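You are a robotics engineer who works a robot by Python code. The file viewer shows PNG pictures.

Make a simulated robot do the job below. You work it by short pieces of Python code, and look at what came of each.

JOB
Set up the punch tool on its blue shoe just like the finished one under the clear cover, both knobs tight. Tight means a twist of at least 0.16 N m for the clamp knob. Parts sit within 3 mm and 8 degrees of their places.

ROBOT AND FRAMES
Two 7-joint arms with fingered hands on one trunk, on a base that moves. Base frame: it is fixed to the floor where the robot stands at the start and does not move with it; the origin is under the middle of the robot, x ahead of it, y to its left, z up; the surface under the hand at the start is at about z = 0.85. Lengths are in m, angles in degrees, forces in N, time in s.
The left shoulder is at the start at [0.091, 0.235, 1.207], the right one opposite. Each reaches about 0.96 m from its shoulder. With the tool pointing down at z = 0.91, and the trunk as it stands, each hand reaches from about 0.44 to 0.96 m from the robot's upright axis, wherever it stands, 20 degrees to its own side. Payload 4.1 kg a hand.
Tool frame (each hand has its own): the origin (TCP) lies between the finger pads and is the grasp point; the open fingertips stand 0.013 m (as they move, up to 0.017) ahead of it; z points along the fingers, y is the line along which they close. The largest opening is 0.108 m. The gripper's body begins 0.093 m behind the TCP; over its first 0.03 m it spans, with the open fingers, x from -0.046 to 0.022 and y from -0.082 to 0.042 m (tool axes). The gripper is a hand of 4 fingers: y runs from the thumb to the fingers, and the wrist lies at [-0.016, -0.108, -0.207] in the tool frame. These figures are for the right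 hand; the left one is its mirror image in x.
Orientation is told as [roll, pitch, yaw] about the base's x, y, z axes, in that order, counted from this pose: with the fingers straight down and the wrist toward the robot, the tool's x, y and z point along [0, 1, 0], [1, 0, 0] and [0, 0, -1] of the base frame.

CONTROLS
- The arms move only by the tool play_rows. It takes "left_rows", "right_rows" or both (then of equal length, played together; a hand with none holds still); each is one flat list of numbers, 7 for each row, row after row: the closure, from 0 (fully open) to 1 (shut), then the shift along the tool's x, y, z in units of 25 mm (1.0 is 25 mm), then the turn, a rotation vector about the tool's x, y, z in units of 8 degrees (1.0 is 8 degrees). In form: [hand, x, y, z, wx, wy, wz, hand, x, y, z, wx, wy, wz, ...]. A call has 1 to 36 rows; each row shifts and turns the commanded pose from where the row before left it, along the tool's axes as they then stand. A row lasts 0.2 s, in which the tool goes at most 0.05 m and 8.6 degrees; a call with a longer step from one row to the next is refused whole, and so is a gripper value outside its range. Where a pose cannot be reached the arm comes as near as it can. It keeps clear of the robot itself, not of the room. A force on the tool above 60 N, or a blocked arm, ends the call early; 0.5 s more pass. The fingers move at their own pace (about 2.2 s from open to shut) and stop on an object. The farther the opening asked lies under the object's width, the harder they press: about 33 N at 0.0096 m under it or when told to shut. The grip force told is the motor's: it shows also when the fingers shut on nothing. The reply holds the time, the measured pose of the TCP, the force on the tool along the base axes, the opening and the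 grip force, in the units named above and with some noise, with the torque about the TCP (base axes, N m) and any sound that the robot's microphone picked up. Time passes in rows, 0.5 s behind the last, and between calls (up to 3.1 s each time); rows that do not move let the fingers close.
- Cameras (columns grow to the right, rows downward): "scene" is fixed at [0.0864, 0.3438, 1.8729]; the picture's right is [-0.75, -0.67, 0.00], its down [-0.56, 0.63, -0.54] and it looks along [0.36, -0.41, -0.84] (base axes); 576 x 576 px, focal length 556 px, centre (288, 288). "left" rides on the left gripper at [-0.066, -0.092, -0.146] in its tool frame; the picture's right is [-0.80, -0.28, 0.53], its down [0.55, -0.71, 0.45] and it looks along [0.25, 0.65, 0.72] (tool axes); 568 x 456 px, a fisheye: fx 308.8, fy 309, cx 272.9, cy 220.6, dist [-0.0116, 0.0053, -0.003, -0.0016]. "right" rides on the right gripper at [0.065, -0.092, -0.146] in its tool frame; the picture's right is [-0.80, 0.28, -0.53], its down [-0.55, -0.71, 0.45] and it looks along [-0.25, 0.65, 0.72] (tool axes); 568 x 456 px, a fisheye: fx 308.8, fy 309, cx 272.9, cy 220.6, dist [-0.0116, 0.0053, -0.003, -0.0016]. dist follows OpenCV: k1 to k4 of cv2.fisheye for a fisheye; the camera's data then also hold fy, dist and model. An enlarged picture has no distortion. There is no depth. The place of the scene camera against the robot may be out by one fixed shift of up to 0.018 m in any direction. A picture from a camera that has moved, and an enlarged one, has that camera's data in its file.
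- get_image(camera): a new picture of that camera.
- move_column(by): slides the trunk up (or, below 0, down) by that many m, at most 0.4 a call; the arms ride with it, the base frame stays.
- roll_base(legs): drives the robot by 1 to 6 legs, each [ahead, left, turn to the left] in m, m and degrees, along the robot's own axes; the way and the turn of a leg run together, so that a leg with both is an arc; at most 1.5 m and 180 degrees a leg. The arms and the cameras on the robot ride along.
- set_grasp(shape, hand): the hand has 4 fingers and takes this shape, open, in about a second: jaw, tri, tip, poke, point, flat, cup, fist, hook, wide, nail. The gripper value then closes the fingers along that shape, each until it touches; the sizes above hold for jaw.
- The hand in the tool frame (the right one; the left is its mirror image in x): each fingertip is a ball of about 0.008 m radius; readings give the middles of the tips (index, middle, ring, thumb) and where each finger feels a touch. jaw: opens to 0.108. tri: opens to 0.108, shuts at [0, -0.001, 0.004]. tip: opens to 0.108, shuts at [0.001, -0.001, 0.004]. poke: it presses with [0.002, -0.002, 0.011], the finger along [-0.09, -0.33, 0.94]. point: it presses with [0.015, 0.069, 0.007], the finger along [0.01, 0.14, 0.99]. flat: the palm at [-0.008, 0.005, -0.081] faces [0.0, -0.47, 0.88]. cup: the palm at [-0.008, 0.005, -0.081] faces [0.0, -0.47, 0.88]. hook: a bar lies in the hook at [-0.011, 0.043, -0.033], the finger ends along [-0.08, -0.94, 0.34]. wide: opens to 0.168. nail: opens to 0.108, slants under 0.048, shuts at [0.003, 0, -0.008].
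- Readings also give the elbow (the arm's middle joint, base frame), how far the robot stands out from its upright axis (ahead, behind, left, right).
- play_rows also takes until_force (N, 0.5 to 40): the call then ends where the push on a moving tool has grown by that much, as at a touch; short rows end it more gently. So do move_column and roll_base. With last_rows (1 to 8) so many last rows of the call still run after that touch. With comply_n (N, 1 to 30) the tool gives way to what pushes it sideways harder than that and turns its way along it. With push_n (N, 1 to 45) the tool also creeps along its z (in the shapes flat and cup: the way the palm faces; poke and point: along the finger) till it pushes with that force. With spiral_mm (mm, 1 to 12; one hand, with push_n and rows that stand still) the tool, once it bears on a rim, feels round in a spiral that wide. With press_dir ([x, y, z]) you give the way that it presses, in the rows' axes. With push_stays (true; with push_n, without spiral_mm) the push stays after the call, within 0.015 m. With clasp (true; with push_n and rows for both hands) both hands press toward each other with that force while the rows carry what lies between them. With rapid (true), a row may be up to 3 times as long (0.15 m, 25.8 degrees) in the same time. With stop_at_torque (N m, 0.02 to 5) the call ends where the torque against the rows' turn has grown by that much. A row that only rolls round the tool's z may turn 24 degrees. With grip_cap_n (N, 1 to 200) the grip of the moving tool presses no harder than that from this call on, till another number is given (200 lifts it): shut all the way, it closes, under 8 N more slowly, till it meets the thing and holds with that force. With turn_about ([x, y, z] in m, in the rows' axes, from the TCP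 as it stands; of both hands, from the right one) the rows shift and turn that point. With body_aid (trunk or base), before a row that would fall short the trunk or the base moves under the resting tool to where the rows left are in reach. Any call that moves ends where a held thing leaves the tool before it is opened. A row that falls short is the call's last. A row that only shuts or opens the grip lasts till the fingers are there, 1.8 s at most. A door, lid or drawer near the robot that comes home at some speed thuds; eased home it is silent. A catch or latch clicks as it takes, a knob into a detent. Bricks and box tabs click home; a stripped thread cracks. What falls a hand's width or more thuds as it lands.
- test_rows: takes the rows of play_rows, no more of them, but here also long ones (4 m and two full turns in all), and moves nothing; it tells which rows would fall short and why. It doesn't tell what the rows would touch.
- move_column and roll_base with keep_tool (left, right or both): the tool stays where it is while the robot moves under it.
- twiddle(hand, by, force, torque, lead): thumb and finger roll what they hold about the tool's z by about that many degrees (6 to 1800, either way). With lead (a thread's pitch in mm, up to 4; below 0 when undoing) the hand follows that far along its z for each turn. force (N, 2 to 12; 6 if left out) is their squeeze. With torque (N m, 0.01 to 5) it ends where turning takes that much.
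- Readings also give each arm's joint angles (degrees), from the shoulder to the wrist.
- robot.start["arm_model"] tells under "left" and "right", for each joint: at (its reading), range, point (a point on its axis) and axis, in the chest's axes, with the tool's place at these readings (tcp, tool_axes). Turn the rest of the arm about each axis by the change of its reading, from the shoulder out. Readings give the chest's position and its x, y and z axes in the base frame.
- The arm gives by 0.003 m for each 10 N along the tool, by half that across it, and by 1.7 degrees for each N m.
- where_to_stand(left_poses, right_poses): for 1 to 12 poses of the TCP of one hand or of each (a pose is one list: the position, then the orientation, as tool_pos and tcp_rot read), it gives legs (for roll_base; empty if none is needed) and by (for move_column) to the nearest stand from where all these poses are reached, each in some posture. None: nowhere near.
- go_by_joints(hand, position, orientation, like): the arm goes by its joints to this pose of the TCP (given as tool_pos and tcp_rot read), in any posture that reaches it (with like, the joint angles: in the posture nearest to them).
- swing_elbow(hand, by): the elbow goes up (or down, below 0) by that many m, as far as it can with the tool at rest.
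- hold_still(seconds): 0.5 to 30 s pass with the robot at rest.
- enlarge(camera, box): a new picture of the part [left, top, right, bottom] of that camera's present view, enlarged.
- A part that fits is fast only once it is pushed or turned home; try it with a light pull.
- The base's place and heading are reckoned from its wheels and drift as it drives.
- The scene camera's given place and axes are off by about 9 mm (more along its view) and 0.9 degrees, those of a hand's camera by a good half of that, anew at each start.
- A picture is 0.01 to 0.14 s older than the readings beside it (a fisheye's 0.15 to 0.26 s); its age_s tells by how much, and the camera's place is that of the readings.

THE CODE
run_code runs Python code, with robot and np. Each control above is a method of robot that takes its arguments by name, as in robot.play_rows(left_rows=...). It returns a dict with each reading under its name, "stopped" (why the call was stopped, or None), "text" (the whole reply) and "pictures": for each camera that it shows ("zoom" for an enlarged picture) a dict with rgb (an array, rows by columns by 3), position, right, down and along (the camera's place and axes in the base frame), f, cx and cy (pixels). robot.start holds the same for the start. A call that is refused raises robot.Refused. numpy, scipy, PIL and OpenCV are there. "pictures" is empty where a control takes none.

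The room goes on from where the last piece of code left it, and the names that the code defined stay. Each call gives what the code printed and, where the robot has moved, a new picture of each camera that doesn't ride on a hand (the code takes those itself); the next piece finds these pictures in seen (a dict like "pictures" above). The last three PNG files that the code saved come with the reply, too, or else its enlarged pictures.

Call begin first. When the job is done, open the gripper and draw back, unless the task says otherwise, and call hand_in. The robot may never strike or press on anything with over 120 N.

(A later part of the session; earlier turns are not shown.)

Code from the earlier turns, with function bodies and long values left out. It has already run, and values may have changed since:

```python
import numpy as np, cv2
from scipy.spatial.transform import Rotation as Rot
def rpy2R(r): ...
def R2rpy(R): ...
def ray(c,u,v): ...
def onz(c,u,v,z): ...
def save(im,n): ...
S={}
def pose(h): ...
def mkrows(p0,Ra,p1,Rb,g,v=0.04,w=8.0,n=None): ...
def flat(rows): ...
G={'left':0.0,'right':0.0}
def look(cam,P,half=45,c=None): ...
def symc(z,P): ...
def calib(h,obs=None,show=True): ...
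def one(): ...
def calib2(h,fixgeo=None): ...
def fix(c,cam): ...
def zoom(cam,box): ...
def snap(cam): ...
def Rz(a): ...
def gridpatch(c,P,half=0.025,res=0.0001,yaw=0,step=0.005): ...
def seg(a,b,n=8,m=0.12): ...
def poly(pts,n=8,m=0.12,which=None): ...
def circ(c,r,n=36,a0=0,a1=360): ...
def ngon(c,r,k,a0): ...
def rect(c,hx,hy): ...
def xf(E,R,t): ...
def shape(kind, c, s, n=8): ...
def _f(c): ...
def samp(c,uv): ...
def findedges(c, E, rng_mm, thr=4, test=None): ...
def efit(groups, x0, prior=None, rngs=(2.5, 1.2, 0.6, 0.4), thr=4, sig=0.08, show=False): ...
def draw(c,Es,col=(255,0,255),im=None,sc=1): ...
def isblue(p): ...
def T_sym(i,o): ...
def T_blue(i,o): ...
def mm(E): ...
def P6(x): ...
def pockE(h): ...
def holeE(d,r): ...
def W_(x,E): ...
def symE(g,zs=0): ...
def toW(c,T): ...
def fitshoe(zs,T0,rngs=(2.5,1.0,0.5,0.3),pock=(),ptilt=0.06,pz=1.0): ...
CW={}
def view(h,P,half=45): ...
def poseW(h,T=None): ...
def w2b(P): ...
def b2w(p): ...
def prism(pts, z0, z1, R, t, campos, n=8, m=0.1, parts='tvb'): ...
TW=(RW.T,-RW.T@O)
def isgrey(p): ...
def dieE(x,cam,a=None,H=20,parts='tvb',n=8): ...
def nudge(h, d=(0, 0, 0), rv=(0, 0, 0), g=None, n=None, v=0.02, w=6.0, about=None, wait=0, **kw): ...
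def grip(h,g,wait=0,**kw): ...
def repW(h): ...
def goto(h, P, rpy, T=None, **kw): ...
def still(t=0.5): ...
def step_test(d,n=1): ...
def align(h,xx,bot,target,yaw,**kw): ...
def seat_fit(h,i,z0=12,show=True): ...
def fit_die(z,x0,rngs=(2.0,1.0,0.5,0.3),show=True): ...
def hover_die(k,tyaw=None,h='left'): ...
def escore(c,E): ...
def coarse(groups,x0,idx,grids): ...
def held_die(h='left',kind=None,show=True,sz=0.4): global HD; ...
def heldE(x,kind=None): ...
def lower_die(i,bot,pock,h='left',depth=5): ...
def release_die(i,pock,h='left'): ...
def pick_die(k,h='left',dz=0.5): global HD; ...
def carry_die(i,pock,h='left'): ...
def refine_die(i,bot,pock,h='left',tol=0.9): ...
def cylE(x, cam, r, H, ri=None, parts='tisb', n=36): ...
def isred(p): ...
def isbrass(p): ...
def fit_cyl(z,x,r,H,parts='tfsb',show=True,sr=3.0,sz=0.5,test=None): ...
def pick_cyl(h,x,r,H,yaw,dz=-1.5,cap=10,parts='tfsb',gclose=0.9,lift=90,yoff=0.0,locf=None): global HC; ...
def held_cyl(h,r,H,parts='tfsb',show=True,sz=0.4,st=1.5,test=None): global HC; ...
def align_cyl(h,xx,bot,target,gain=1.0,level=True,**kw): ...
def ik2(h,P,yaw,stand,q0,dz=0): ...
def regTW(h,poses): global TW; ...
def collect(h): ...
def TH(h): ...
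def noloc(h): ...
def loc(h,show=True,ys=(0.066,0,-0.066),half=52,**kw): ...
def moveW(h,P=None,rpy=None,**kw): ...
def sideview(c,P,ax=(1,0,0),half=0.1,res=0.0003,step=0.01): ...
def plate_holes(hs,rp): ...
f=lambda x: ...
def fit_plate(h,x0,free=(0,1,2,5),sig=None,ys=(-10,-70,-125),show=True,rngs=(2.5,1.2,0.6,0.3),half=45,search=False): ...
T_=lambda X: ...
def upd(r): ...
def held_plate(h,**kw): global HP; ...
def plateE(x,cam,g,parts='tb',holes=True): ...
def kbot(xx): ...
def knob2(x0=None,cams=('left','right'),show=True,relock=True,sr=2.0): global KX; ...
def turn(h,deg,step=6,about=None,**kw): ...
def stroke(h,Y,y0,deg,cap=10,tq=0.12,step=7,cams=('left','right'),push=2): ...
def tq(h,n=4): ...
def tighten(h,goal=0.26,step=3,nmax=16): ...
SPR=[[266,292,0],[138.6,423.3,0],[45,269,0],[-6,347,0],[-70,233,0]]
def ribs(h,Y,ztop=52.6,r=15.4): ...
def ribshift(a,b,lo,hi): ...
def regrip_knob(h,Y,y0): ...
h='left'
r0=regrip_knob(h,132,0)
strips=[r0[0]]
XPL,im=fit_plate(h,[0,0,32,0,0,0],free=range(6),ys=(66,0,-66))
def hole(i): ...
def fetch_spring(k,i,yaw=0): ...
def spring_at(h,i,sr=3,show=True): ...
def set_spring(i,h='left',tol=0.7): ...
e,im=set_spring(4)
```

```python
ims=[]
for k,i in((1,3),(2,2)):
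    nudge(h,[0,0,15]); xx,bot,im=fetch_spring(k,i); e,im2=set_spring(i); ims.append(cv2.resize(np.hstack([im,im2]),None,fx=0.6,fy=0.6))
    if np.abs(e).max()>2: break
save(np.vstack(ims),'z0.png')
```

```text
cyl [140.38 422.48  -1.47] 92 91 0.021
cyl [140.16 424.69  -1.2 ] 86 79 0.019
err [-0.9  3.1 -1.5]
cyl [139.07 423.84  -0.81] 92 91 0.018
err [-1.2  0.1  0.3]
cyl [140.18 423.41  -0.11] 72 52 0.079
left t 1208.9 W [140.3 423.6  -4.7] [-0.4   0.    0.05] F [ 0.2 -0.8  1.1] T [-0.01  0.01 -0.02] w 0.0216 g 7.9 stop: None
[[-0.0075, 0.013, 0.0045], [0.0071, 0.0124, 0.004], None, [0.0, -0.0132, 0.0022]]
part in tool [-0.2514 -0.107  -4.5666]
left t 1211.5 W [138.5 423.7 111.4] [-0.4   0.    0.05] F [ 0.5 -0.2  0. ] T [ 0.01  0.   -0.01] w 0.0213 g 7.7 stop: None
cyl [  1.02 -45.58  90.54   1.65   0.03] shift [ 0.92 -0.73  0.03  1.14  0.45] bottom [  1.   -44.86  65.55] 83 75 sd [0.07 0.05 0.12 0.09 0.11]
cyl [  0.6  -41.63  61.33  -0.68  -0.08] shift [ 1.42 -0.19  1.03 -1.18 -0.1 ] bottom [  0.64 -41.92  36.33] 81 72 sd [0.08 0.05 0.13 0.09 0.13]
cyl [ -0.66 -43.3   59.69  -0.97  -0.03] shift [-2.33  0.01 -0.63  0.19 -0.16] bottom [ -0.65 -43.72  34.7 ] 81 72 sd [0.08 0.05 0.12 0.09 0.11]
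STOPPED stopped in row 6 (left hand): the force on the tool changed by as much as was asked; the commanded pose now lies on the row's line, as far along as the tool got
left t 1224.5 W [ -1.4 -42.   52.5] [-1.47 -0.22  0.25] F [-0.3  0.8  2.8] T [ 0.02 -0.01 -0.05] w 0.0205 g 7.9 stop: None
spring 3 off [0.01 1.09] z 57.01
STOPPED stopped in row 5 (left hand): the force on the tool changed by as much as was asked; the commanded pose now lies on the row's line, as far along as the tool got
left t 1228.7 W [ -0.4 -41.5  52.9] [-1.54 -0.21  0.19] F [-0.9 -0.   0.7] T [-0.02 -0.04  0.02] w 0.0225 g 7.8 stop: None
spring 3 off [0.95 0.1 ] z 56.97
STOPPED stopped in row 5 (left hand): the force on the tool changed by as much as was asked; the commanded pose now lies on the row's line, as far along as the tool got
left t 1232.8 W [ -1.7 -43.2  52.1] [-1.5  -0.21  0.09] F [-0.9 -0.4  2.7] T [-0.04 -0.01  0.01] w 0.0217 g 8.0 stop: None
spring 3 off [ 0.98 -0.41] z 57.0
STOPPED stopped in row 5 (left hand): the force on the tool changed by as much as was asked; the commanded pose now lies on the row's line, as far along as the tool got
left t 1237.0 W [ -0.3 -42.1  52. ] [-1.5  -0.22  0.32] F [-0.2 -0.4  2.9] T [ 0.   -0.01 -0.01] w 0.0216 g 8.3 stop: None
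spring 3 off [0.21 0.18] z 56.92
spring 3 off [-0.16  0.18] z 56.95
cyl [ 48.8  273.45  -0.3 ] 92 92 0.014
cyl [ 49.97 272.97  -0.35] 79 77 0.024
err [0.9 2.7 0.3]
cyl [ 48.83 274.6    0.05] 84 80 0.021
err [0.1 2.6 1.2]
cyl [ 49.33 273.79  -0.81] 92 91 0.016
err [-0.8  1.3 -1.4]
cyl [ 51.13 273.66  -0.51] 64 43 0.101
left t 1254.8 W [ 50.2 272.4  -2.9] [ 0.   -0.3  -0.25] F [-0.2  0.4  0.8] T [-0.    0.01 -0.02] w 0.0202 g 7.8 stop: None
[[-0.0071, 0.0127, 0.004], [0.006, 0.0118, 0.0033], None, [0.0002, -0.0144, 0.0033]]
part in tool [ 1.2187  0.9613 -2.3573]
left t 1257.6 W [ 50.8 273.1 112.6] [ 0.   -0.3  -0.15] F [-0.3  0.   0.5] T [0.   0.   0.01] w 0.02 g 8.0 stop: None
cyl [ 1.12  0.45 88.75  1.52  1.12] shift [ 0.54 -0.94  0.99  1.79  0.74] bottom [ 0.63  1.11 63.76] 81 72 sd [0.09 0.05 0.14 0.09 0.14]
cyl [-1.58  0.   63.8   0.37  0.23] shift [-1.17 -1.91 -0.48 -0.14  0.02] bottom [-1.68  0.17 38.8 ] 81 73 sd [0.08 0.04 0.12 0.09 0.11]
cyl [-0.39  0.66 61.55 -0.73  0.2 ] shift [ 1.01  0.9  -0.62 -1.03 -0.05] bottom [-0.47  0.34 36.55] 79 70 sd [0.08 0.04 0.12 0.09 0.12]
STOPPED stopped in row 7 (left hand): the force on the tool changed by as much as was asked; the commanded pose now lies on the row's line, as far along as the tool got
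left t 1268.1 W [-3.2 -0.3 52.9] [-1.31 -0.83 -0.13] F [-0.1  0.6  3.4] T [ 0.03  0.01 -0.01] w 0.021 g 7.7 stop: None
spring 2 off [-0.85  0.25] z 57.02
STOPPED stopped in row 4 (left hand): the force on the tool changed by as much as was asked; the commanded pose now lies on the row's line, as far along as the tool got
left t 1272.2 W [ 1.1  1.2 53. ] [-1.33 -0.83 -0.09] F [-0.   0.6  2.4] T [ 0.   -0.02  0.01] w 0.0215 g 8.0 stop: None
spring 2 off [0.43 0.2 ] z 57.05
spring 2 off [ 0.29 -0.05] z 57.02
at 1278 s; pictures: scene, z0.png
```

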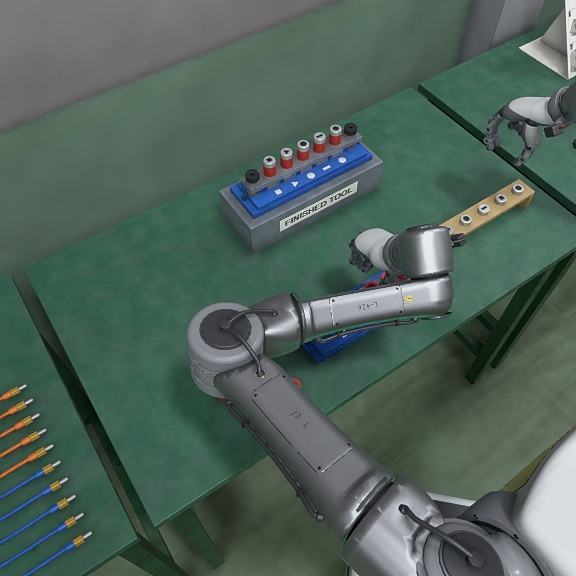

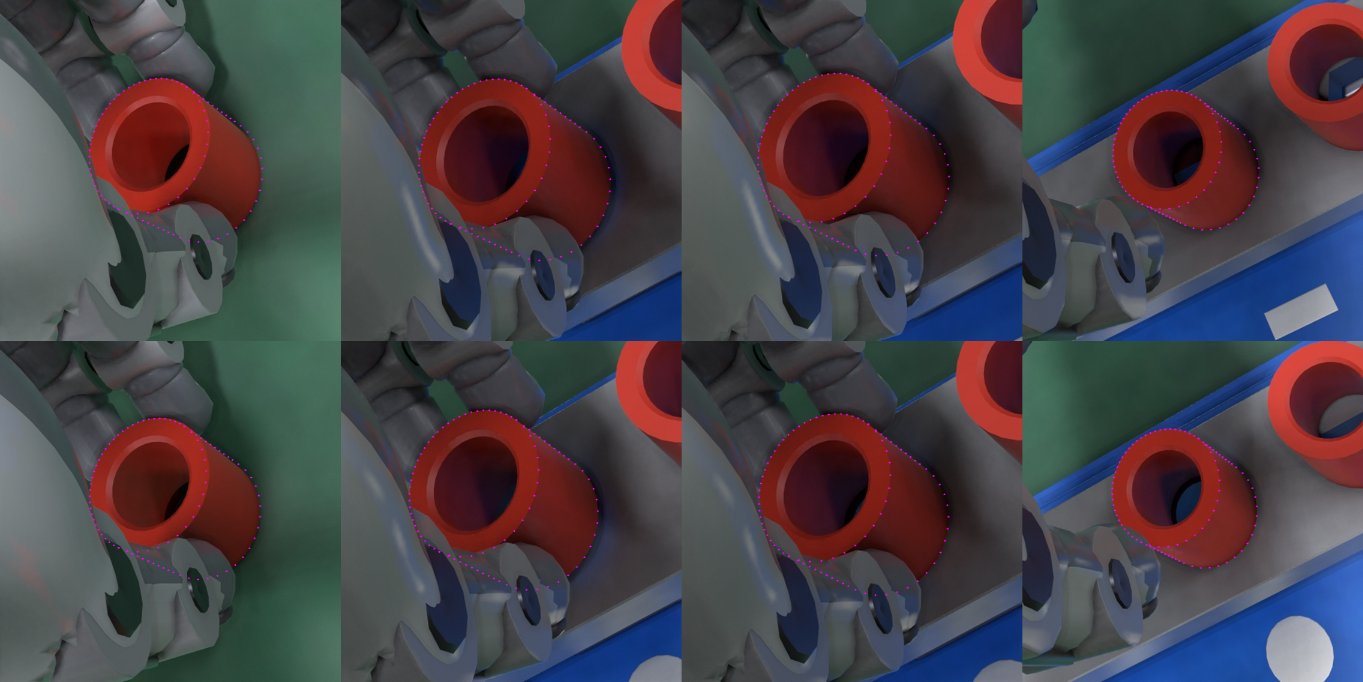

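```python
ims=[]
for k,i in((3,1),(4,0)):
    nudge(h,[0,0,15]); xx,bot,im=fetch_spring(k,i,yaw=0 if k==3 else -10); e,im2=set_spring(i); ims.append(cv2.resize(np.hstack([im,im2]),None,fx=0.6,fy=0.6))
    if np.abs(e).max()>2: break
save(np.vstack(ims),'z0.png')
moveW(h,[10,140,140],[0,0,-10]); still(); loc(h)
for i in range(5): spring_at(h,i)
save(CW[h]['rgb'],'h.png')
```

```text
cyl [ -0.46 350.39  -0.67] 92 91 0.02
cyl [ -2.59 350.14  -1.1 ] 92 90 0.021
err [-2.  -0.6 -2.1]
cyl [ -1.64 350.08  -1.49] 92 90 0.022
err [-1.  -0.5 -1.1]
cyl [  0.57 349.85  -1.54] 72 49 0.092
left t 1289.5 W [ -0.8 350.6  -3.7] [-0.2  -0.1   0.05] F [-0.1 -0.   0.6] T [-0.02 -0.01 -0.01] w 0.022 g 7.7 stop: None
[[-0.0067, 0.012, 0.0049], [0.006, 0.0125, 0.0043], None, [0.0008, -0.0127, 0.0025]]
part in tool [-0.7297  1.3283 -2.1329]
left t 1292.1 W [ -2.  351.6 110.7] [0.2  0.2  0.05] F [-0.1  0.1  0. ] T [ 0.01 -0.02 -0.01] w 0.0215 g 8.0 stop: None
cyl [ 2.13 39.84 87.18  1.29  1.37] shift [1.26 0.33 0.67 1.16 1.19] bottom [ 1.53 40.41 62.19] 78 71 sd [0.07 0.04 0.11 0.09 0.11]
cyl [ 1.97 45.62 63.52 -0.62 -0.27] shift [-1.72 -1.26  1.1  -0.86 -0.53] bottom [ 2.09 45.35 38.52] 77 69 sd [0.08 0.05 0.12 0.09 0.11]
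cyl [ 0.54 44.18 61.56 -0.63  0.36] shift [ 0.98 -0.3   0.54 -0.    0.63] bottom [ 0.39 43.91 36.57] 75 68 sd [0.08 0.05 0.13 0.09 0.11]
cyl [-0.18 44.3  60.78 -0.64  0.05] shift [-0.52 -1.18 -1.03 -0.04 -0.3 ] bottom [-0.21 44.02 35.78] 79 72 sd [0.08 0.05 0.13 0.09 0.12]
STOPPED stopped in row 7 (left hand): the force on the tool changed by as much as was asked; the commanded pose now lies on the row's line, as far along as the tool got
left t 1304.2 W [-3.7 44.9 53.6] [-1.26 -1.12  0.2 ] F [0.5 0.6 2.5] T [0.02 0.01 0.  ] w 0.0225 g 8.0 stop: None
spring 1 off [-0.32  0.03] z 56.95
spring 1 off [-0.47 -0.02] z 57.03
Traceback (most recent call last):
  File "code103", line 4, in <module>
    nudge(h,[0,0,15]); xx,bot,im=fetch_spring(k,i,yaw=0 if k==3 else -10); e,im2=set_spring(i); ims.append(cv2.resize(np.hstack([im,im2]),None,fx=0.6,fy=0.6))
                                 ~~~~~~~~~~~~^^^^^^^^^^^^^^^^^^^^^^^^^^^^
  File "code100", line 6, in fetch_spring
    moveW(h,[x[0],x[1],110],[0,0,yaw])
    ~~~~~^^^^^^^^^^^^^^^^^^^^^^^^^^^^^
RuntimeError: left hand would fall short: row 6 (row 6: joint 4, 6 at its end (1 is at the shoulder); short by 0.03 m and 1.0 degrees; another posture of the arm reaches the last pose; with body_aid the robot looks for a place from which the rows are in reach)
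left fingertips at the last pose, as now bent (base frame): [[0.396, 0.001, 0.978], [0.403, 0.018, 0.979], [0.375, 0.05, 1.043], [0.344, 0.037, 0.98]]
at 1311 s; pictures: scene, 3798_zoom.png, 3799_zoom.png, 3800_zoom.png
```

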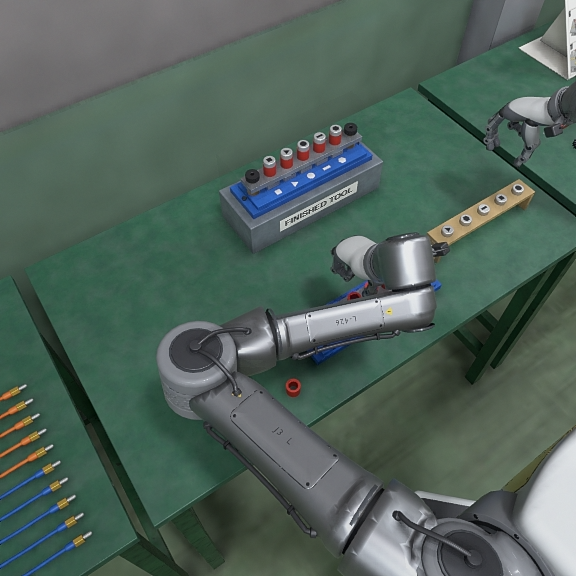

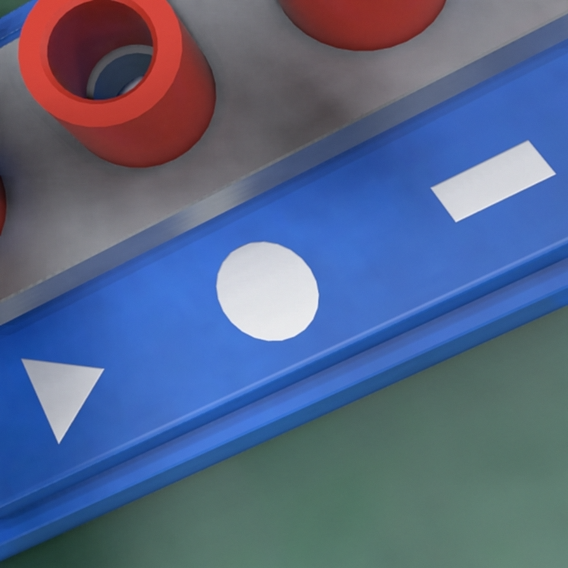

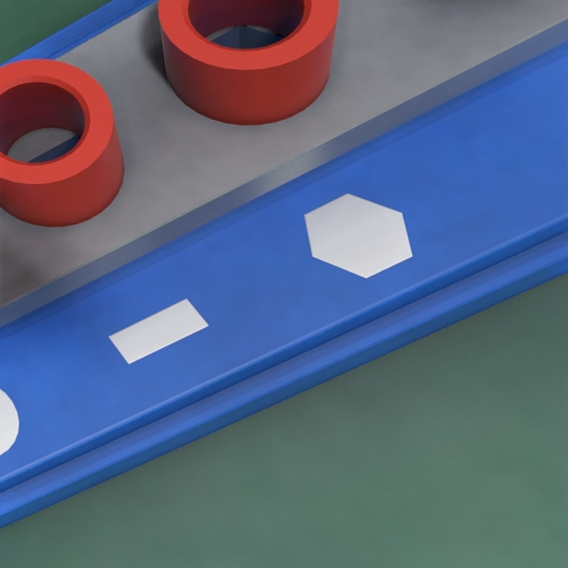

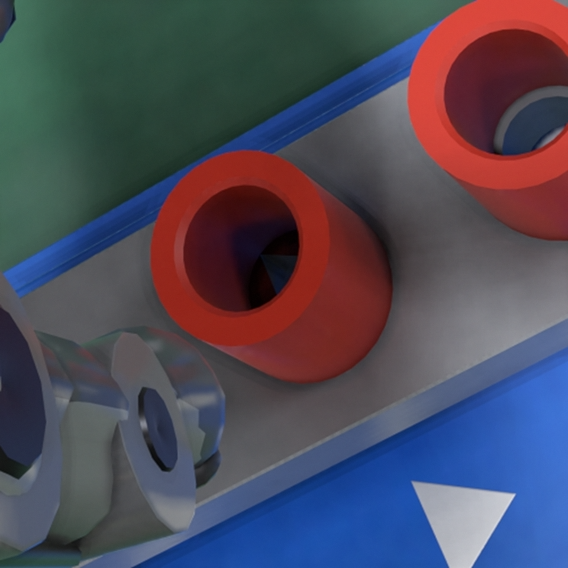

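```python
print(S['left_joint angles'])
x=SPR[4]
for yaw in(-70,-55,-40,30,45):
    p0,Ra=pose(h); Rb=TW[0].T@rpy2R([0,0,yaw]); p1=w2b([x[0],x[1],100]); p2=w2b([x[0],x[1],-4])
    rows=mkrows(p0,Ra,p1,Rb,0.57,0.035,7)+mkrows(p1,Rb,p2,Rb,0.57,0.035,7)
    print(yaw,robot.test_rows(left_rows=flat(rows))['text'].split('\n')[0][:200])
```

```text
[82.5, 34.5, -79.0, 126.3, 47.3, -95.8, 107.8]
-70 every row is in reach
-55 every row is in reach
-40 every row is in reach
30 left hand would fall short: row 6 (row 6: joint 4, 6 at its end (1 is at the shoulder); short by 0.024 m and 3.0 degrees; another posture of the arm reaches the last pose; with body_aid the robot look
45 every row is in reach
at 1311 s; pictures: scene
```

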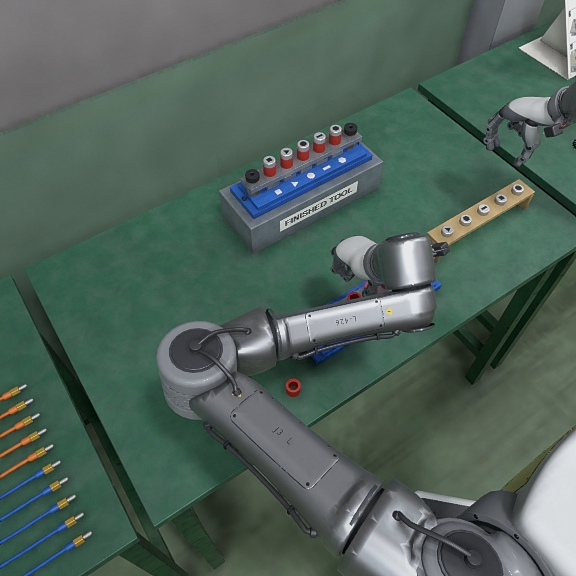

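```python
xx,bot,im=fetch_spring(4,0,yaw=-42); e,im2=set_spring(0); save(cv2.resize(np.hstack([im,im2]),None,fx=0.6,fy=0.6),'z0.png')
moveW(h,[10,140,140],[0,0,-10]); still(); loc(h)
for i in range(5): spring_at(h,i)
save(CW[h]['rgb'],'h.png')
```

```text
cyl [-66.72 237.12   0.06] 92 91 0.016
cyl [-67.3  237.06  -0.38] 92 91 0.018
err [ 0.2 -0.5 -0.6]
cyl [-67.38 236.48   0.31] 73 54 0.062
left t 1319.3 W [-67.5 237.5  -3.3] [ -0.     0.1  -41.85] F [-0.2  0.1  0.8] T [ 0.04 -0.    0.01] w 0.0214 g 8.3 stop: None
[[-0.0069, 0.0123, 0.0047], [0.0056, 0.0112, 0.0036], None, [0.0003, -0.0141, 0.0036]]
part in tool [-0.7319  0.7817 -3.5842]
left t 1321.8 W [-66.8 238.9 113. ] [  0.     0.   -41.75] F [ 0.7 -0.3 -0.5] T [ 0.03 -0.01 -0.06] w 0.0211 g 8.2 stop: None
cyl [ 3.09 85.61 85.9   0.68  0.42] shift [-1.19 -0.89 -2.64  0.45  0.84] bottom [ 2.91 85.9  60.9 ] 75 68 sd [0.08 0.05 0.13 0.09 0.12]
cyl [ 1.44 86.3  61.69  0.1   0.45] shift [2.19 0.12 2.21 0.07 0.14] bottom [ 1.24 86.34 36.69] 77 68 sd [0.08 0.05 0.12 0.09 0.12]
cyl [ 0.31 87.69 61.18  0.11  0.4 ] shift [ 0.62 -1.28 -0.51 -0.06 -0.06] bottom [ 0.14 87.74 36.18] 74 67 sd [0.08 0.05 0.12 0.09 0.11]
STOPPED stopped in row 6 (left hand): the force on the tool changed by as much as was asked; the commanded pose now lies on the row's line, as far along as the tool got
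left t 1331.3 W [-0.1 89.5 55.4] [-0.4  -0.52  0.15] F [0.9 0.1 1.7] T [-0.06 -0.01 -0.01] w 0.0214 g 7.9 stop: None
spring 0 off [-0.14 -1.09] z 56.99
STOPPED stopped in row 3 (left hand): the force on the tool changed by as much as was asked; the commanded pose now lies on the row's line, as far along as the tool got
left t 1334.6 W [-0.1 88.2 53.7] [-0.39 -0.52  0.15] F [-0.2  0.4  1.5] T [ 0.01 -0.04 -0.01] w 0.0215 g 8.1 stop: None
spring 0 off [-0.21 -0.54] z 56.98
spring 0 off [-0.3  -0.66] z 57.01
loc left [-0.37  0.08  0.47  0.04  0.01 -0.05] n 302 302 med 0.015 sdz 0.08
spring 0 off [-0.32 -0.82] z 56.94
spring 1 off [-0.42 -0.28] z 56.93
spring 2 off [ 0.37 -0.4 ] z 56.95
spring 3 off [-0.14 -0.28] z 56.96
spring 4 off [-0.65  0.5 ] z 56.96
at 1342 s; pictures: scene, z0.png, h.png
```

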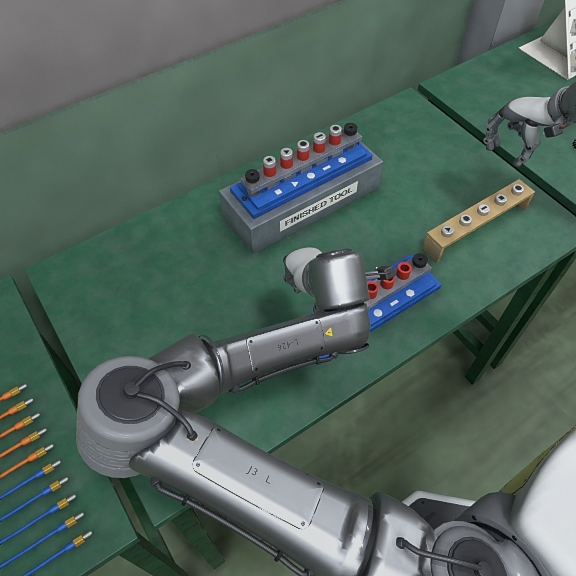

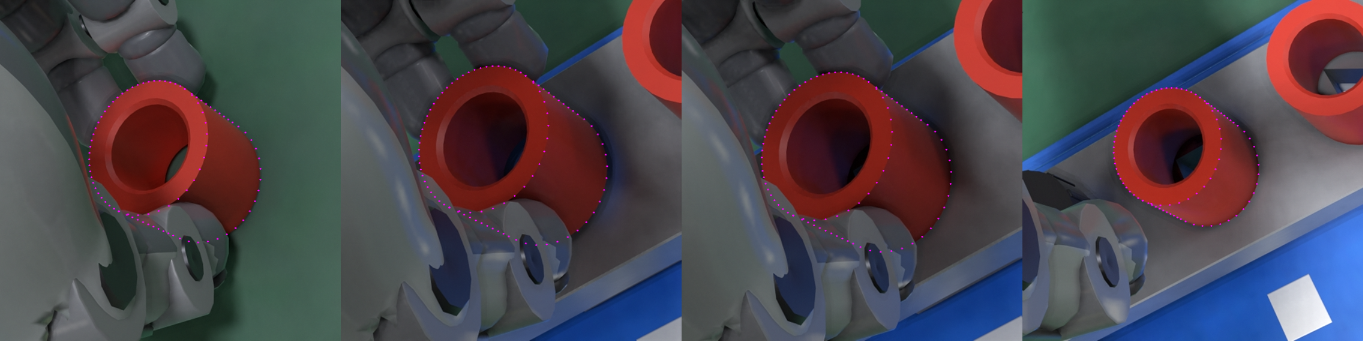

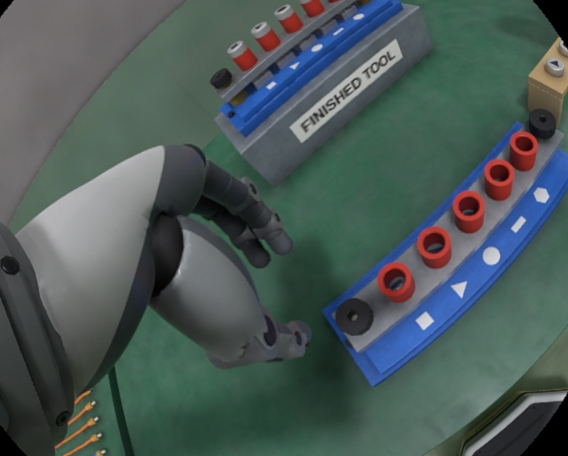

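```python
moveW('left',[90,240,150],[0,-10,-50]); moveW('left',[95,235,120],[0,-36,-70]); still(); loc('left'); print(CW['left']['position']*1e3,S['left_joint angles'])
save(CW['left']['rgb'],'h.png')
h='right'; moveW(h,[40,-400,150],[0,-15,0]); moveW(h,[20,-420,95],[0,-42,5]); still(); noloc(h); print(CW[h]['position']*1e3)
za=view(h,[30,-290,15],55); zb=view(h,[30,-380,15],70); save(np.hstack([za['rgb'],zb['rgb']]),'z0.png'); save(CW[h]['rgb'],'z1.png')
```

```text
loc left [-0.54 -0.34 -1.36 -0.05  0.01 -0.06] n 442 442 med 0.027 sdz 0.14
[-19.4183 364.8321 192.7888] [54.6, 66.7, -52.1, 103.6, 134.1, -30.5, -55.1]
[-146.2209 -367.5808  144.8293]
at 1350 s; pictures: scene, h.png, z0.png, z1.png
```

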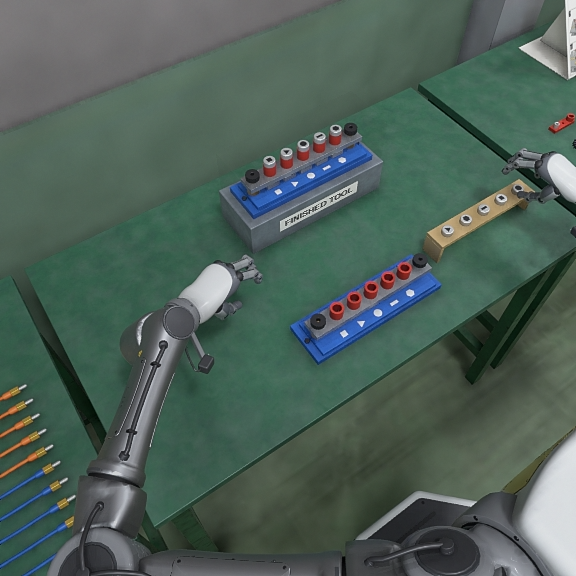

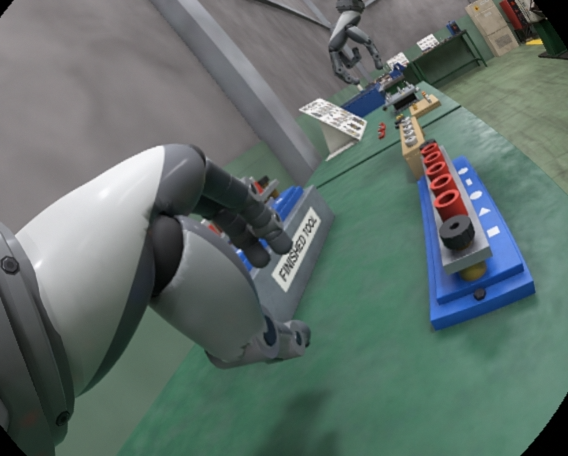

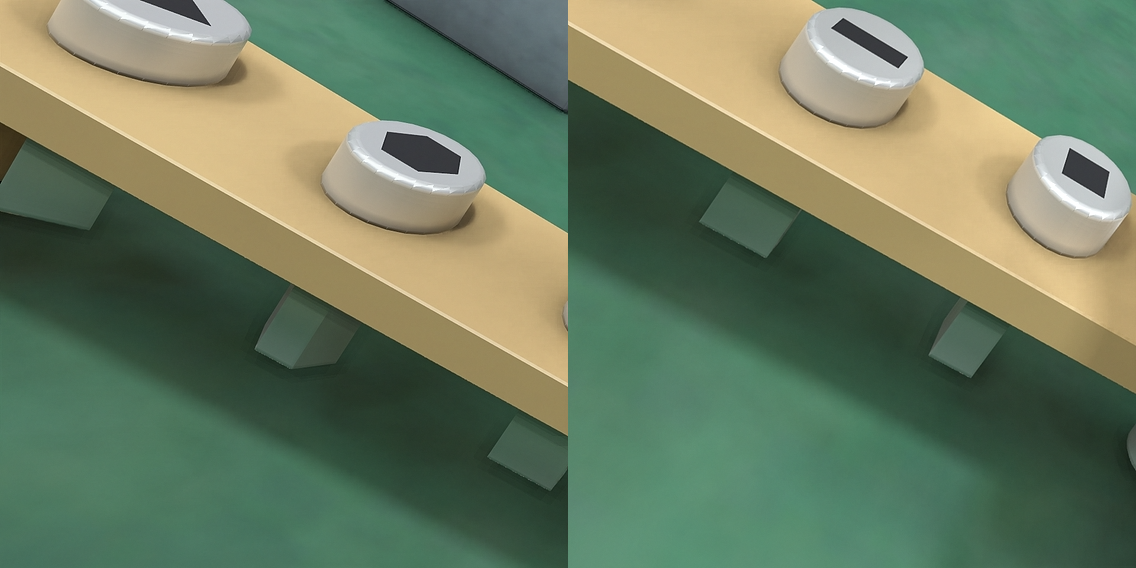

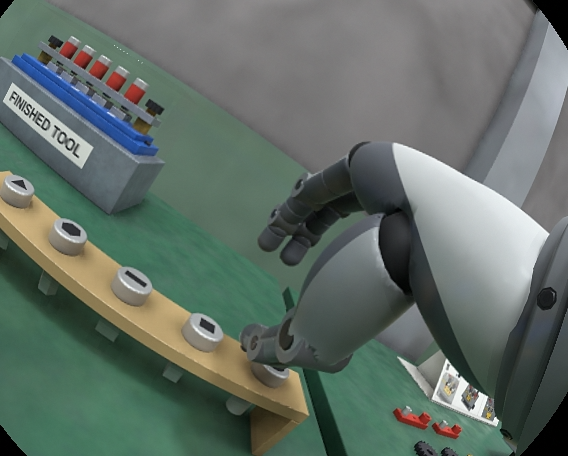

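```python
def outline(kind,s):
    return {'sq':lambda:ngon([0,0,0],s,4,45),'tri':lambda:ngon([0,0,0],s,3,-90),'rnd':lambda:ngon([0,0,0],s,48,0),'slot':lambda:rect([0,0,0],s[0],s[1]),'hex':lambda:ngon([0,0,0],s,6,-90)}[kind]()
def T_mark(i,o): return (i.mean(-1)<0.62*o.mean(-1))
# mark + head of the slot, square and hex punch
for z,kind,(u,v),s0 in((zb,'slot',(870-568,43),(3.4,9.2)),(zb,'sq',(1086-568,173),8.9),(za,'hex',(421,154),9.3)):
    P=onz(z,u,v,0.047)*1e3
    sz=lambda x:(x[3:5] if kind=='slot' else x[3])
    gr=[(z,lambda x:xf(mm(shape(kind,[0,0,0],sz(x))),Rz(x[2]),np.r_[x[:2],47]*1e-3),T_mark),(z,lambda x:cylE([x[0],x[1],46,0,0,0],z,x[5],x[6]-1,parts='sb'),None)]
    x,inf=efit(gr,[P[0],P[1],0,*(s0 if kind=='slot' else (s0,s0)),12.8,12],prior=lambda x:np.r_[(x[4]-9)/10],rngs=(1.5,0.8,0.4,0.3)); print(kind,x,inf['n'],inf['inl'])
    tips={'slot':[(699-568,220),(766-568,258)],'sq':[(929-568,355),(971-568,378)],'hex':[(255,349),(291,369)]}[kind]
    xf_={'slot':-3.0,'sq':-5.5,'hex':-7.1}[kind]
    for u,v in tips:
        d=ray(z,u,v); p=z['position']*1e3; q=p+d*(x[0]+xf_-p[0])/d[0]; print('   tip',np.round(q-[x[0],x[1],47],2))
```

```text
slot [  29.9048 -350.0165   -0.2067    3.0118    7.9882   12.9384   12.0117] 70 67
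   tip [ -3.     8.21 -52.76]
   tip [ -3.    -7.9  -53.21]
sq [  29.7113 -404.9301   -0.1618    7.7732    9.       12.8919   12.0463] 70 66
   tip [ -5.5    5.49 -52.98]
   tip [ -5.5   -5.45 -53.12]
hex [  30.0376 -295.0995   -0.1803    8.1875    9.       12.9407   11.9867] 68 65
   tip [ -7.1    4.08 -53.01]
   tip [ -7.1   -3.93 -53.19]
at 1350 s; pictures: none, as the robot has not moved
```

```python
PS={'sq':7.78,'tri':8.4,'rnd':7.7,'slot':(3.0,8.0),'hex':8.19}
RY={'tri':-240.1,'hex':-295.1,'slot':-350.0,'sq':-405.0,'rnd':-460.0}
def hidden_by_head(Pl,cp):
    # local points (mm) below the head whose ray to the camera passes through it
    out=np.zeros(len(Pl),bool)
    for zz in(-12,-6,0):
        t=(zz-Pl[:,2])/(cp[2]-Pl[:,2]); q=Pl[:,:2]+t[:,None]*(cp[:2]-Pl[:,:2]); out|=(np.hypot(*q.T)<13.8)&(t>0)
    return out
def shankL(kind,R,t,cam):
    if kind=='rnd':
        cp=R.T@(cam['position']-t)*1e3; a=np.degrees(np.arctan2(cp[1],cp[0])); r=PS[kind]; E=[circ([0,0,-53],r,14,a-80,a+80)]
        for sg in(1,-1):
            b=np.degrees(np.arccos(r/np.hypot(*cp[:2]))); p=r*np.array([np.cos(np.radians(a+sg*b)),np.sin(np.radians(a+sg*b)),0]); E.append(seg(p+[0,0,-53],p+[0,0,-12],24,0.03))
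        return np.vstack(E)
    o=outline(kind,PS[kind])
    return np.vstack([prism(o,-53,-12,R,t,cam['position'],n=24,m=0.03,parts='v'),prism(o,-53,-12,R,t,cam['position'],n=6,m=0.15,parts='b')])
def punch_groups(z,kind,x0,zmin=-99,shank=True):
    R,t=P6(x0); cp=R.T@(z['position']-t)*1e3; gr=[]
    el=cp[2]/np.linalg.norm(cp)
    M=mm(shape(kind,[0,0,0.05],PS[kind],8))
    if el>0.12: gr.append((z,lambda x:xf(M,*P6(x)),T_mark))
    Hd=xf(cylE([0,0,-1.5,0,0,0],{'position':cp*1e-3},12.95,10.5,parts='sb'),np.eye(3),np.zeros(3))
    gr.append((z,lambda x:xf(Hd,*P6(x)),None))
    if shank:
        E=shankL(kind,R,t,z); keep=~hidden_by_head(E[:,:3],cp)&((E[:,:3]@R.T)[:,2]+x0[2]>zmin)
        if keep.sum()>3: Es=mm(E[keep]); gr.append((z,lambda x:xf(Es,*P6(x)),None))
    return gr
def show_groups(gr,x,alpha=1.2):
    zs=[]
    for g in gr:
        if not any(g[0] is z for z in zs): zs.append(g[0])
    return np.hstack([draw(z,np.vstack([g[1](x) for g in gr if g[0] is z]),im=cv2.convertScaleAbs(z['rgb'],alpha=alpha)) for z in zs])
def fit_rack(kind,x0,sr=3,show=True):
    x0=np.array(x0,float); z=view('right',x0[:3]-[0,0,5],50); gr=punch_groups(z,kind,x0,shank=False); g=np.arange(-sr,sr+.1,0.4)
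    x1,_=coarse(gr,x0,(0,1),(g,g)); x,inf=efit(gr,x1,prior=lambda x:np.r_[(x[2]-47)/0.7,x[3:5]/0.3,x[5]/3],rngs=(0.8,0.5,0.3),thr=2)
    if show: print('in rack',np.round(x,2),inf['n'],inf['inl'])
    return x,show_groups(gr,x,1)
def pick_punch(kind,cap=12):
    global HQ
    h='right'; grip(h,0.62); x=np.array([29.9,RY[kind],47,0,0,0.])
    moveW(h,[x[0],x[1],130],[0,0,0]); moveW(h,[x[0]+.5,x[1],78],[0,0,0]); still(); noloc(h); x,im=fit_rack(kind,x,4)
    goto(h,x[:3]+[0.5,0,6],[0,0,0],v=0.005,until_force=3)
    for it in range(4):
        still(); noloc(h); x,im=fit_rack(kind,x,show=False); P,R=poseW(h); e=x[:3]+[0.5,0,5]-P; print('err',np.round(e,1))
        if np.abs(e[:2]).max()<1.2: break
        nudge(h,e*0.5)
    nudge(h,[0,0,-12],v=0.001,until_force=2.5); grip(h,0.62,wait=4,push_n=3); repW(h); print(S.get('right_touch'))
    still(); noloc(h); x,im=fit_rack(kind,x); P,R=poseW(h); print('before',np.round(R.T@(x[:3]-P),1))
    grip(h,0.95,wait=3,grip_cap_n=cap); still(); noloc(h); x,im=fit_rack(kind,x); repW(h); print(S.get('right_touch'))
    P,R=poseW(h); Rd,td=P6(x); HQ=(R.T@Rd,R.T@(td*1e3-P)); print('head in tool',HQ[1]); return im
moveW('right',[30,-380,150],[0,-10,0])
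KIND='hex'; im=pick_punch(KIND); save(im,'z0.png')
```

```text
in rack [  29.51 -295.58   46.05   -0.08   -0.58   -0.07] 64 50
err [-1.5  2.5 -0.2]
err [-0.4  1.2 -2.6]
err [ 0.6  1.3 -0.7]
err [0.2 0.6 0.2]
STOPPED stopped in row 10 (right hand): the force on the tool changed by as much as was asked; the commanded pose now lies on the row's line, as far along as the tool got
right t 1364.5 W [  29.3 -294.5   44.5] [ 0.   -0.1   0.05] F [0.9 0.1 2.2] T [-0.01 -0.08 -0.01] w 0.0403 g 0.0 stop: None
[[0.009, 0.0261, 0.011], [-0.0085, 0.0258, 0.0106], None, None]
in rack [  29.75 -294.99   47.41   -0.21   -0.21   -0.07] 67 57
before [-0.4  0.3 -2.5]
in rack [  28.29 -295.26   46.46   -0.2    -0.12   -0.17] 60 55
right t 1366.7 W [  30.9 -295.3   46.4] [ 0.   -0.1   0.05] F [ 4.1 -1.5  9.7] T [ 0.01 -0.04  0.07] w 0.0286 g 5.2 stop: None
[[0.0137, 0.0238, 0.0132], [-0.0053, 0.0236, 0.0137], None, [-0.0009, -0.026, 0.0132]]
head in tool [ 0.0145 -2.5819 -0.0387]
at 1367 s; pictures: scene, z0.png
```

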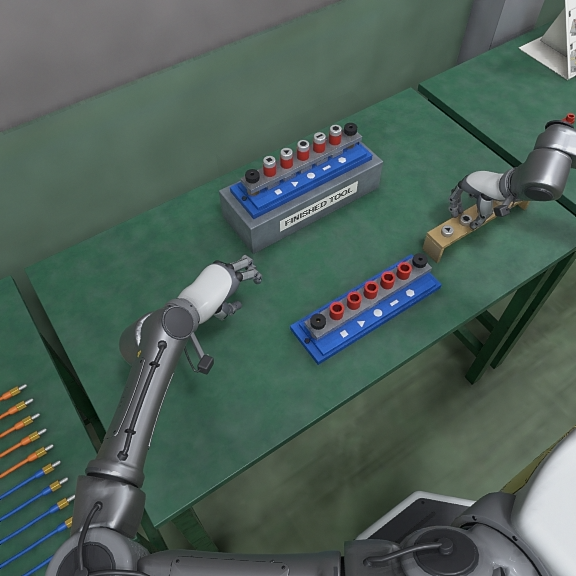

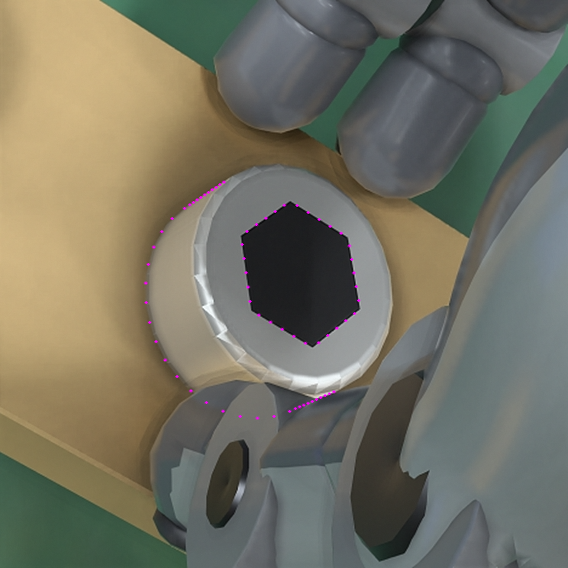

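```python
h='right'
grip(h,0.6,wait=1); nudge(h,[0,0,9],v=0.003); still(); noloc(h); x,im=fit_rack('hex',[29.7,-295,47,0,0,0]); repW(h)
def grasp_punch(kind,x,cap=12):
    global HQ
    h='right'
    for it in range(5):
        still(); noloc(h); x,im=fit_rack(kind,x,show=False); P,R=poseW(h); e=x[:3]+[0,0,7]-P; print('err',np.round(e,1))
        if np.abs(e[:2]).max()<1.1 and abs(e[2])<2.5: break
        nudge(h,e*0.5)
    grip(h,0.745,wait=1); print(S['right_gripper_width'],S.get('right_touch'))
    nudge(h,[0,0,-10],v=0.001,until_force=2.0); grip(h,G[h],wait=4,push_n=2); repW(h); print(S.get('right_touch'))
    still(); noloc(h); x,im=fit_rack(kind,x); P,R=poseW(h); print('before',np.round(R.T@(x[:3]-P),1))
    grip(h,0.97,wait=3,grip_cap_n=cap); still(); noloc(h); x,im=fit_rack(kind,x); repW(h); print(S.get('right_touch'))
    P,R=poseW(h); Rd,td=P6(x); HQ=(R.T@Rd,R.T@(td*1e3-P)); print('head in tool',HQ[1]); return im
im=grasp_punch('hex',x); save(im,'z0.png')
```

```text
in rack [  30.21 -294.44   46.99   -0.23   -0.27   -0.43] 68 57
right t 1370.5 W [  29.  -294.3   52.3] [ 0.   -0.1   0.05] F [ 0.4  0.5 -0.1] T [ 0.   -0.05 -0.01] w 0.0435 g 0.0 stop: None
err [ 1.2 -0.1  1.8]
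err [1.1 2.6 0.9]
err [-0.1 -0.5 -0.6]
0.0266 None
STOPPED stopped in row 8 (right hand): the force on the tool changed by as much as was asked; the commanded pose now lies on the row's line, as far along as the tool got
right t 1378.3 W [  29.7 -293.2   47.1] [ 0.   -0.1   0.05] F [-0.  -0.4  3.7] T [ 0.01  0.05 -0.01] w 0.0237 g 0.9 stop: None
[[0.012, 0.0201, 0.0127], None, None, [0.0026, -0.0213, 0.0096]]
in rack [  30.52 -294.47   45.59   -0.1    -0.39   -0.99] 60 48
before [-1.3  0.7  1.6]
in rack [  30.41 -294.24   45.97   -0.19   -0.03   -1.37] 54 53
right t 1380.8 W [  30.2 -294.7   47. ] [0.   0.   0.05] F [-1.3 -0.8  3.4] T [0.01 0.11 0.03] w 0.0218 g 12.0 stop: None
[[0.0057, 0.0122, 0.0029], [-0.007, 0.0136, 0.0037], None, [0.0, -0.0137, 0.0061]]
head in tool [0.4802 0.1845 1.06  ]
at 1381 s; pictures: scene, z0.png
```

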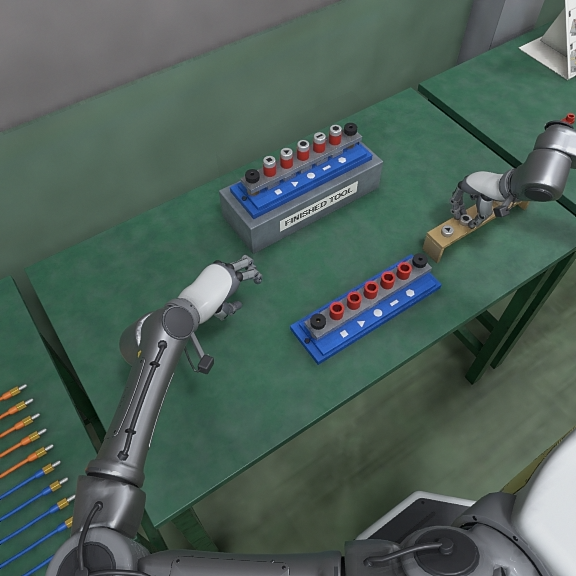

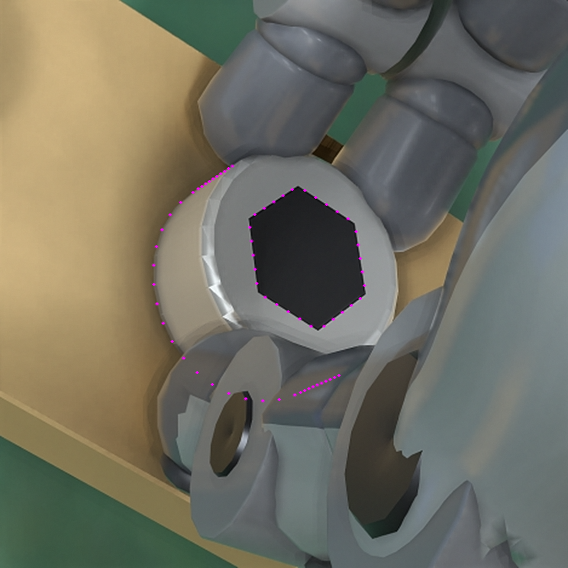

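```python
def held_punch(kind,cams=('right','left'),zmin=58,show=True,lock=True,sr=2.4,wide=False):
    global HQ
    for c in cams: (loc(c,show=False) if lock else noloc(c))
    P,R=poseW('right'); x0=np.r_[P+R@HQ[1],Rot.from_matrix(R@HQ[0]).as_euler('xyz',degrees=True)]
    z=view('right',x0[:3]-[0,0,12],58); gr=punch_groups(z,kind,x0,zmin); g=np.arange(-sr,sr+.1,0.4)
    x1,_=coarse(gr[:2],x0,(0,1),(g,g))
    x1,inf=efit(gr[:2],x1,prior=lambda x:np.r_[(x[2]-x0[2])/0.5,(x[3:5]-x0[3:5])/1.0,(x[5]-x0[5])/3],rngs=(0.8,0.5,0.3),thr=2)
    gr=punch_groups(z,kind,x1,zmin)
    if 'left' in cams:
        zc=(x1[2]+max(x1[2]-53,zmin))/2; d=np.linalg.norm(CW['left']['position']*1e3-x1[:3])
        zl=view('left',[x1[0],x1[1],zc],max(16,309*36/d)); gr+=punch_groups(zl,kind,x1,zmin)
    a=np.arange(-4,4.1,0.5) if wide else np.arange(-1.5,1.6,0.5)
    x2,_=coarse(gr,x1,(3,4),(a,a))
    x,inf=efit(gr,x2,prior=lambda x:np.r_[(x[2]-x0[2])/1.5,(x[3:5]-x2[3:5])/2.0],rngs=(1.5,0.8,0.5,0.3),thr=2)
    Rd,td=P6(x); tip=td*1e3+Rd@[0,0,-53]; HQ=(R.T@Rd,R.T@(td*1e3-P))
    if show: print('punch',np.round(x,2),'tip',np.round(tip,2),'in tool',np.round(HQ[1],1),inf['n'],inf['inl'],'sd',np.round(inf['sd'],2))
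    return x,tip,show_groups(gr,x)
def draw_punch():
    h='right'; nudge(h,[0,0,4],v=0.002); repW(h)
    r=nudge(h,[0,0,48],v=0.003,until_force=6); repW(h); print(S.get('right_touch'))
    if r['stopped']: return False
    nudge(h,[0,0,36],v=0.01); return True
if draw_punch():
    H=hole(4); moveW(h,[H[0],H[1],130],[0,0,0],v=0.02); still(); repW(h)
    x,tip,im=held_punch('hex',wide=True); save(im,'z0.png')
```

```text
right t 1381.7 W [  29.6 -293.7   48.2] [0.   0.   0.05] F [ 0.6 -0.2 -1.4] T [-0.03  0.02 -0.01] w 0.0218 g 12.1 stop: None
right t 1385.4 W [  30.3 -294.3   98. ] [ 0.   -0.1   0.05] F [-1.  -0.5 -1.7] T [ 0.06  0.01 -0.03] w 0.0219 g 12.3 stop: None
[[0.0064, 0.0128, 0.0029], [-0.0065, 0.0123, 0.0034], None, [-0.0008, -0.0121, 0.0036]]
right t 1390.0 W [ -1.  -88.2 128.9] [-0.1   0.   -0.05] F [-0.4  0.5 -0.6] T [ 0.07  0.02 -0.01] w 0.0217 g 12.3 stop: None
punch [  0.38 -88.34 128.57   0.79   0.57  -1.07] tip [ -0.13 -87.6   75.58] in tool [-0.3  0.1  0.3] 184 149 sd [0.03 0.02 0.03 0.05 0.04 0.21]
at 1390 s; pictures: scene, z0.png
```

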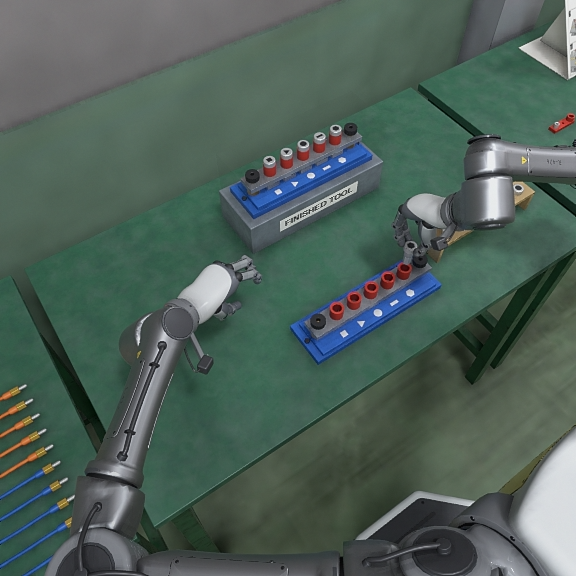

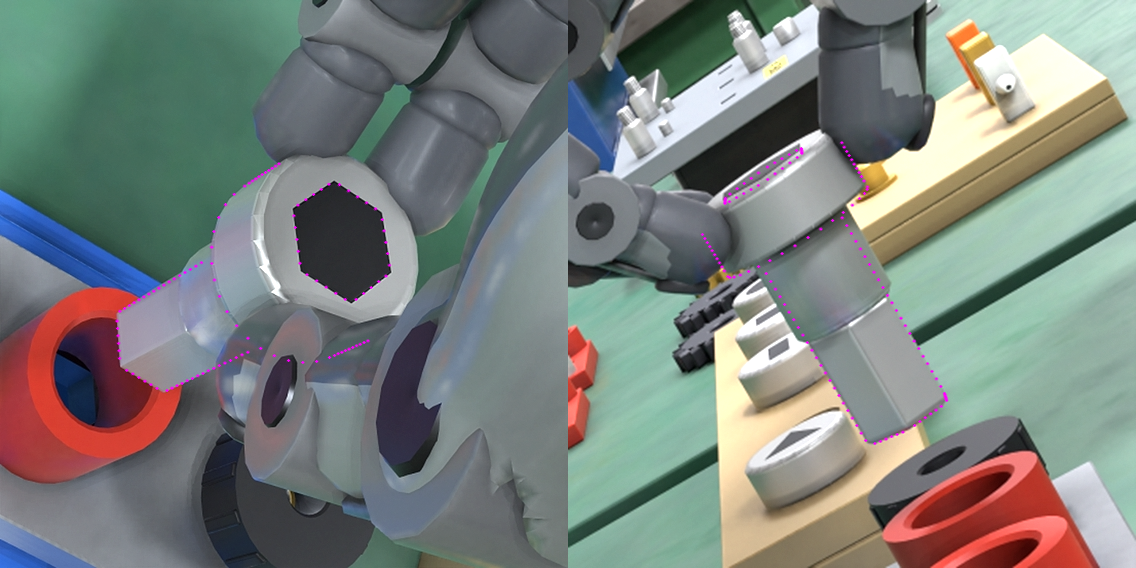

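```python
RU=8.6; ZU=-31.0
def roundL(r,z0,z1,cp,n=14,bottom=True):
    a=np.degrees(np.arctan2(cp[1],cp[0])); b=np.degrees(np.arccos(r/np.hypot(*cp[:2]))); E=[circ([0,0,z0],r,12,a-75,a+75)] if bottom else []
    for sg in(1,-1):
        p=r*np.array([np.cos(np.radians(a+sg*b)),np.sin(np.radians(a+sg*b)),0]); E.append(seg(p+[0,0,z0],p+[0,0,z1],n,0.08))
    return np.vstack(E)
def shankL(kind,R,t,cam):
    cp=R.T@(cam['position']-t)*1e3; E=[roundL(RU,ZU,-12,cp,bottom=False)]
    if kind=='rnd': L=roundL(PS[kind],-53,ZU,cp)
    else:
        o=outline(kind,PS[kind]); L=np.vstack([prism(o,-53,ZU,R,t,cam['position'],n=14,m=0.06,parts='v'),prism(o,-53,ZU,R,t,cam['position'],n=6,m=0.15,parts='b')])
    tt=(ZU-L[:,2])/(cp[2]-L[:,2]); q=L[:,:2]+tt[:,None]*(cp[:2]-L[:,:2]); L=L[np.hypot(*q.T)>RU+0.4]
    return np.vstack(E+[L])
zl=view('left',[x[0],x[1],105],24); zr=view('right',x[:3]-[0,0,25],50); gr=[]
for z in(zl,zr):
    R,t=P6(x); cp=R.T@(z['position']-t)*1e3; gr.append((z,lambda y,cp=cp:xf(mm(roundL(y[0],y[1],-22,cp)),*P6(x)),None))
y,inf=efit(gr,[8.5,-31],rngs=(1.2,0.6,0.3),thr=2,show=True); im0=show_groups(gr,y); RU,ZU=y
def steer(x,tip,target,gain=1.0,rot=1.0,**kw):
    Rd,td=P6(x); rv=np.degrees(Rot.from_matrix(Rz(XPL[5])@Rd.T).as_rotvec())*rot; P,R=poseW('right'); e=np.array(target)-tip; e[:2]*=gain
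    return nudge('right',e,rv,about=tip-P,**kw)
x,tip,im=held_punch('hex'); H=hole(4); SPC=H+[-0.6,0.6,0]
steer(x,tip,[SPC[0],SPC[1],62],v=0.004); still(); x,tip,im=held_punch('hex'); save(im0,'z0.png'); save(im,'z1.png')
```

```text
[  8.6437 -30.0096] {'n': 64, 'inl': 53, 'med': 0.06165456874601328, 'sd': array([0.017 , 0.0345])}
punch [  0.25 -88.2  128.81   0.77   0.44  -1.08] tip [ -0.15 -87.48  75.81] in tool [-0.2 -0.   0. ] 204 158 sd [0.02 0.02 0.03 0.04 0.03 0.21]
punch [ -0.55 -87.67 115.95   0.16   0.17   1.24] tip [ -0.72 -87.52  62.95] in tool [ 0.  -0.5  1.1] 207 146 sd [0.02 0.02 0.03 0.05 0.05 0.29]
at 1393 s; pictures: scene, z0.png, z1.png
```

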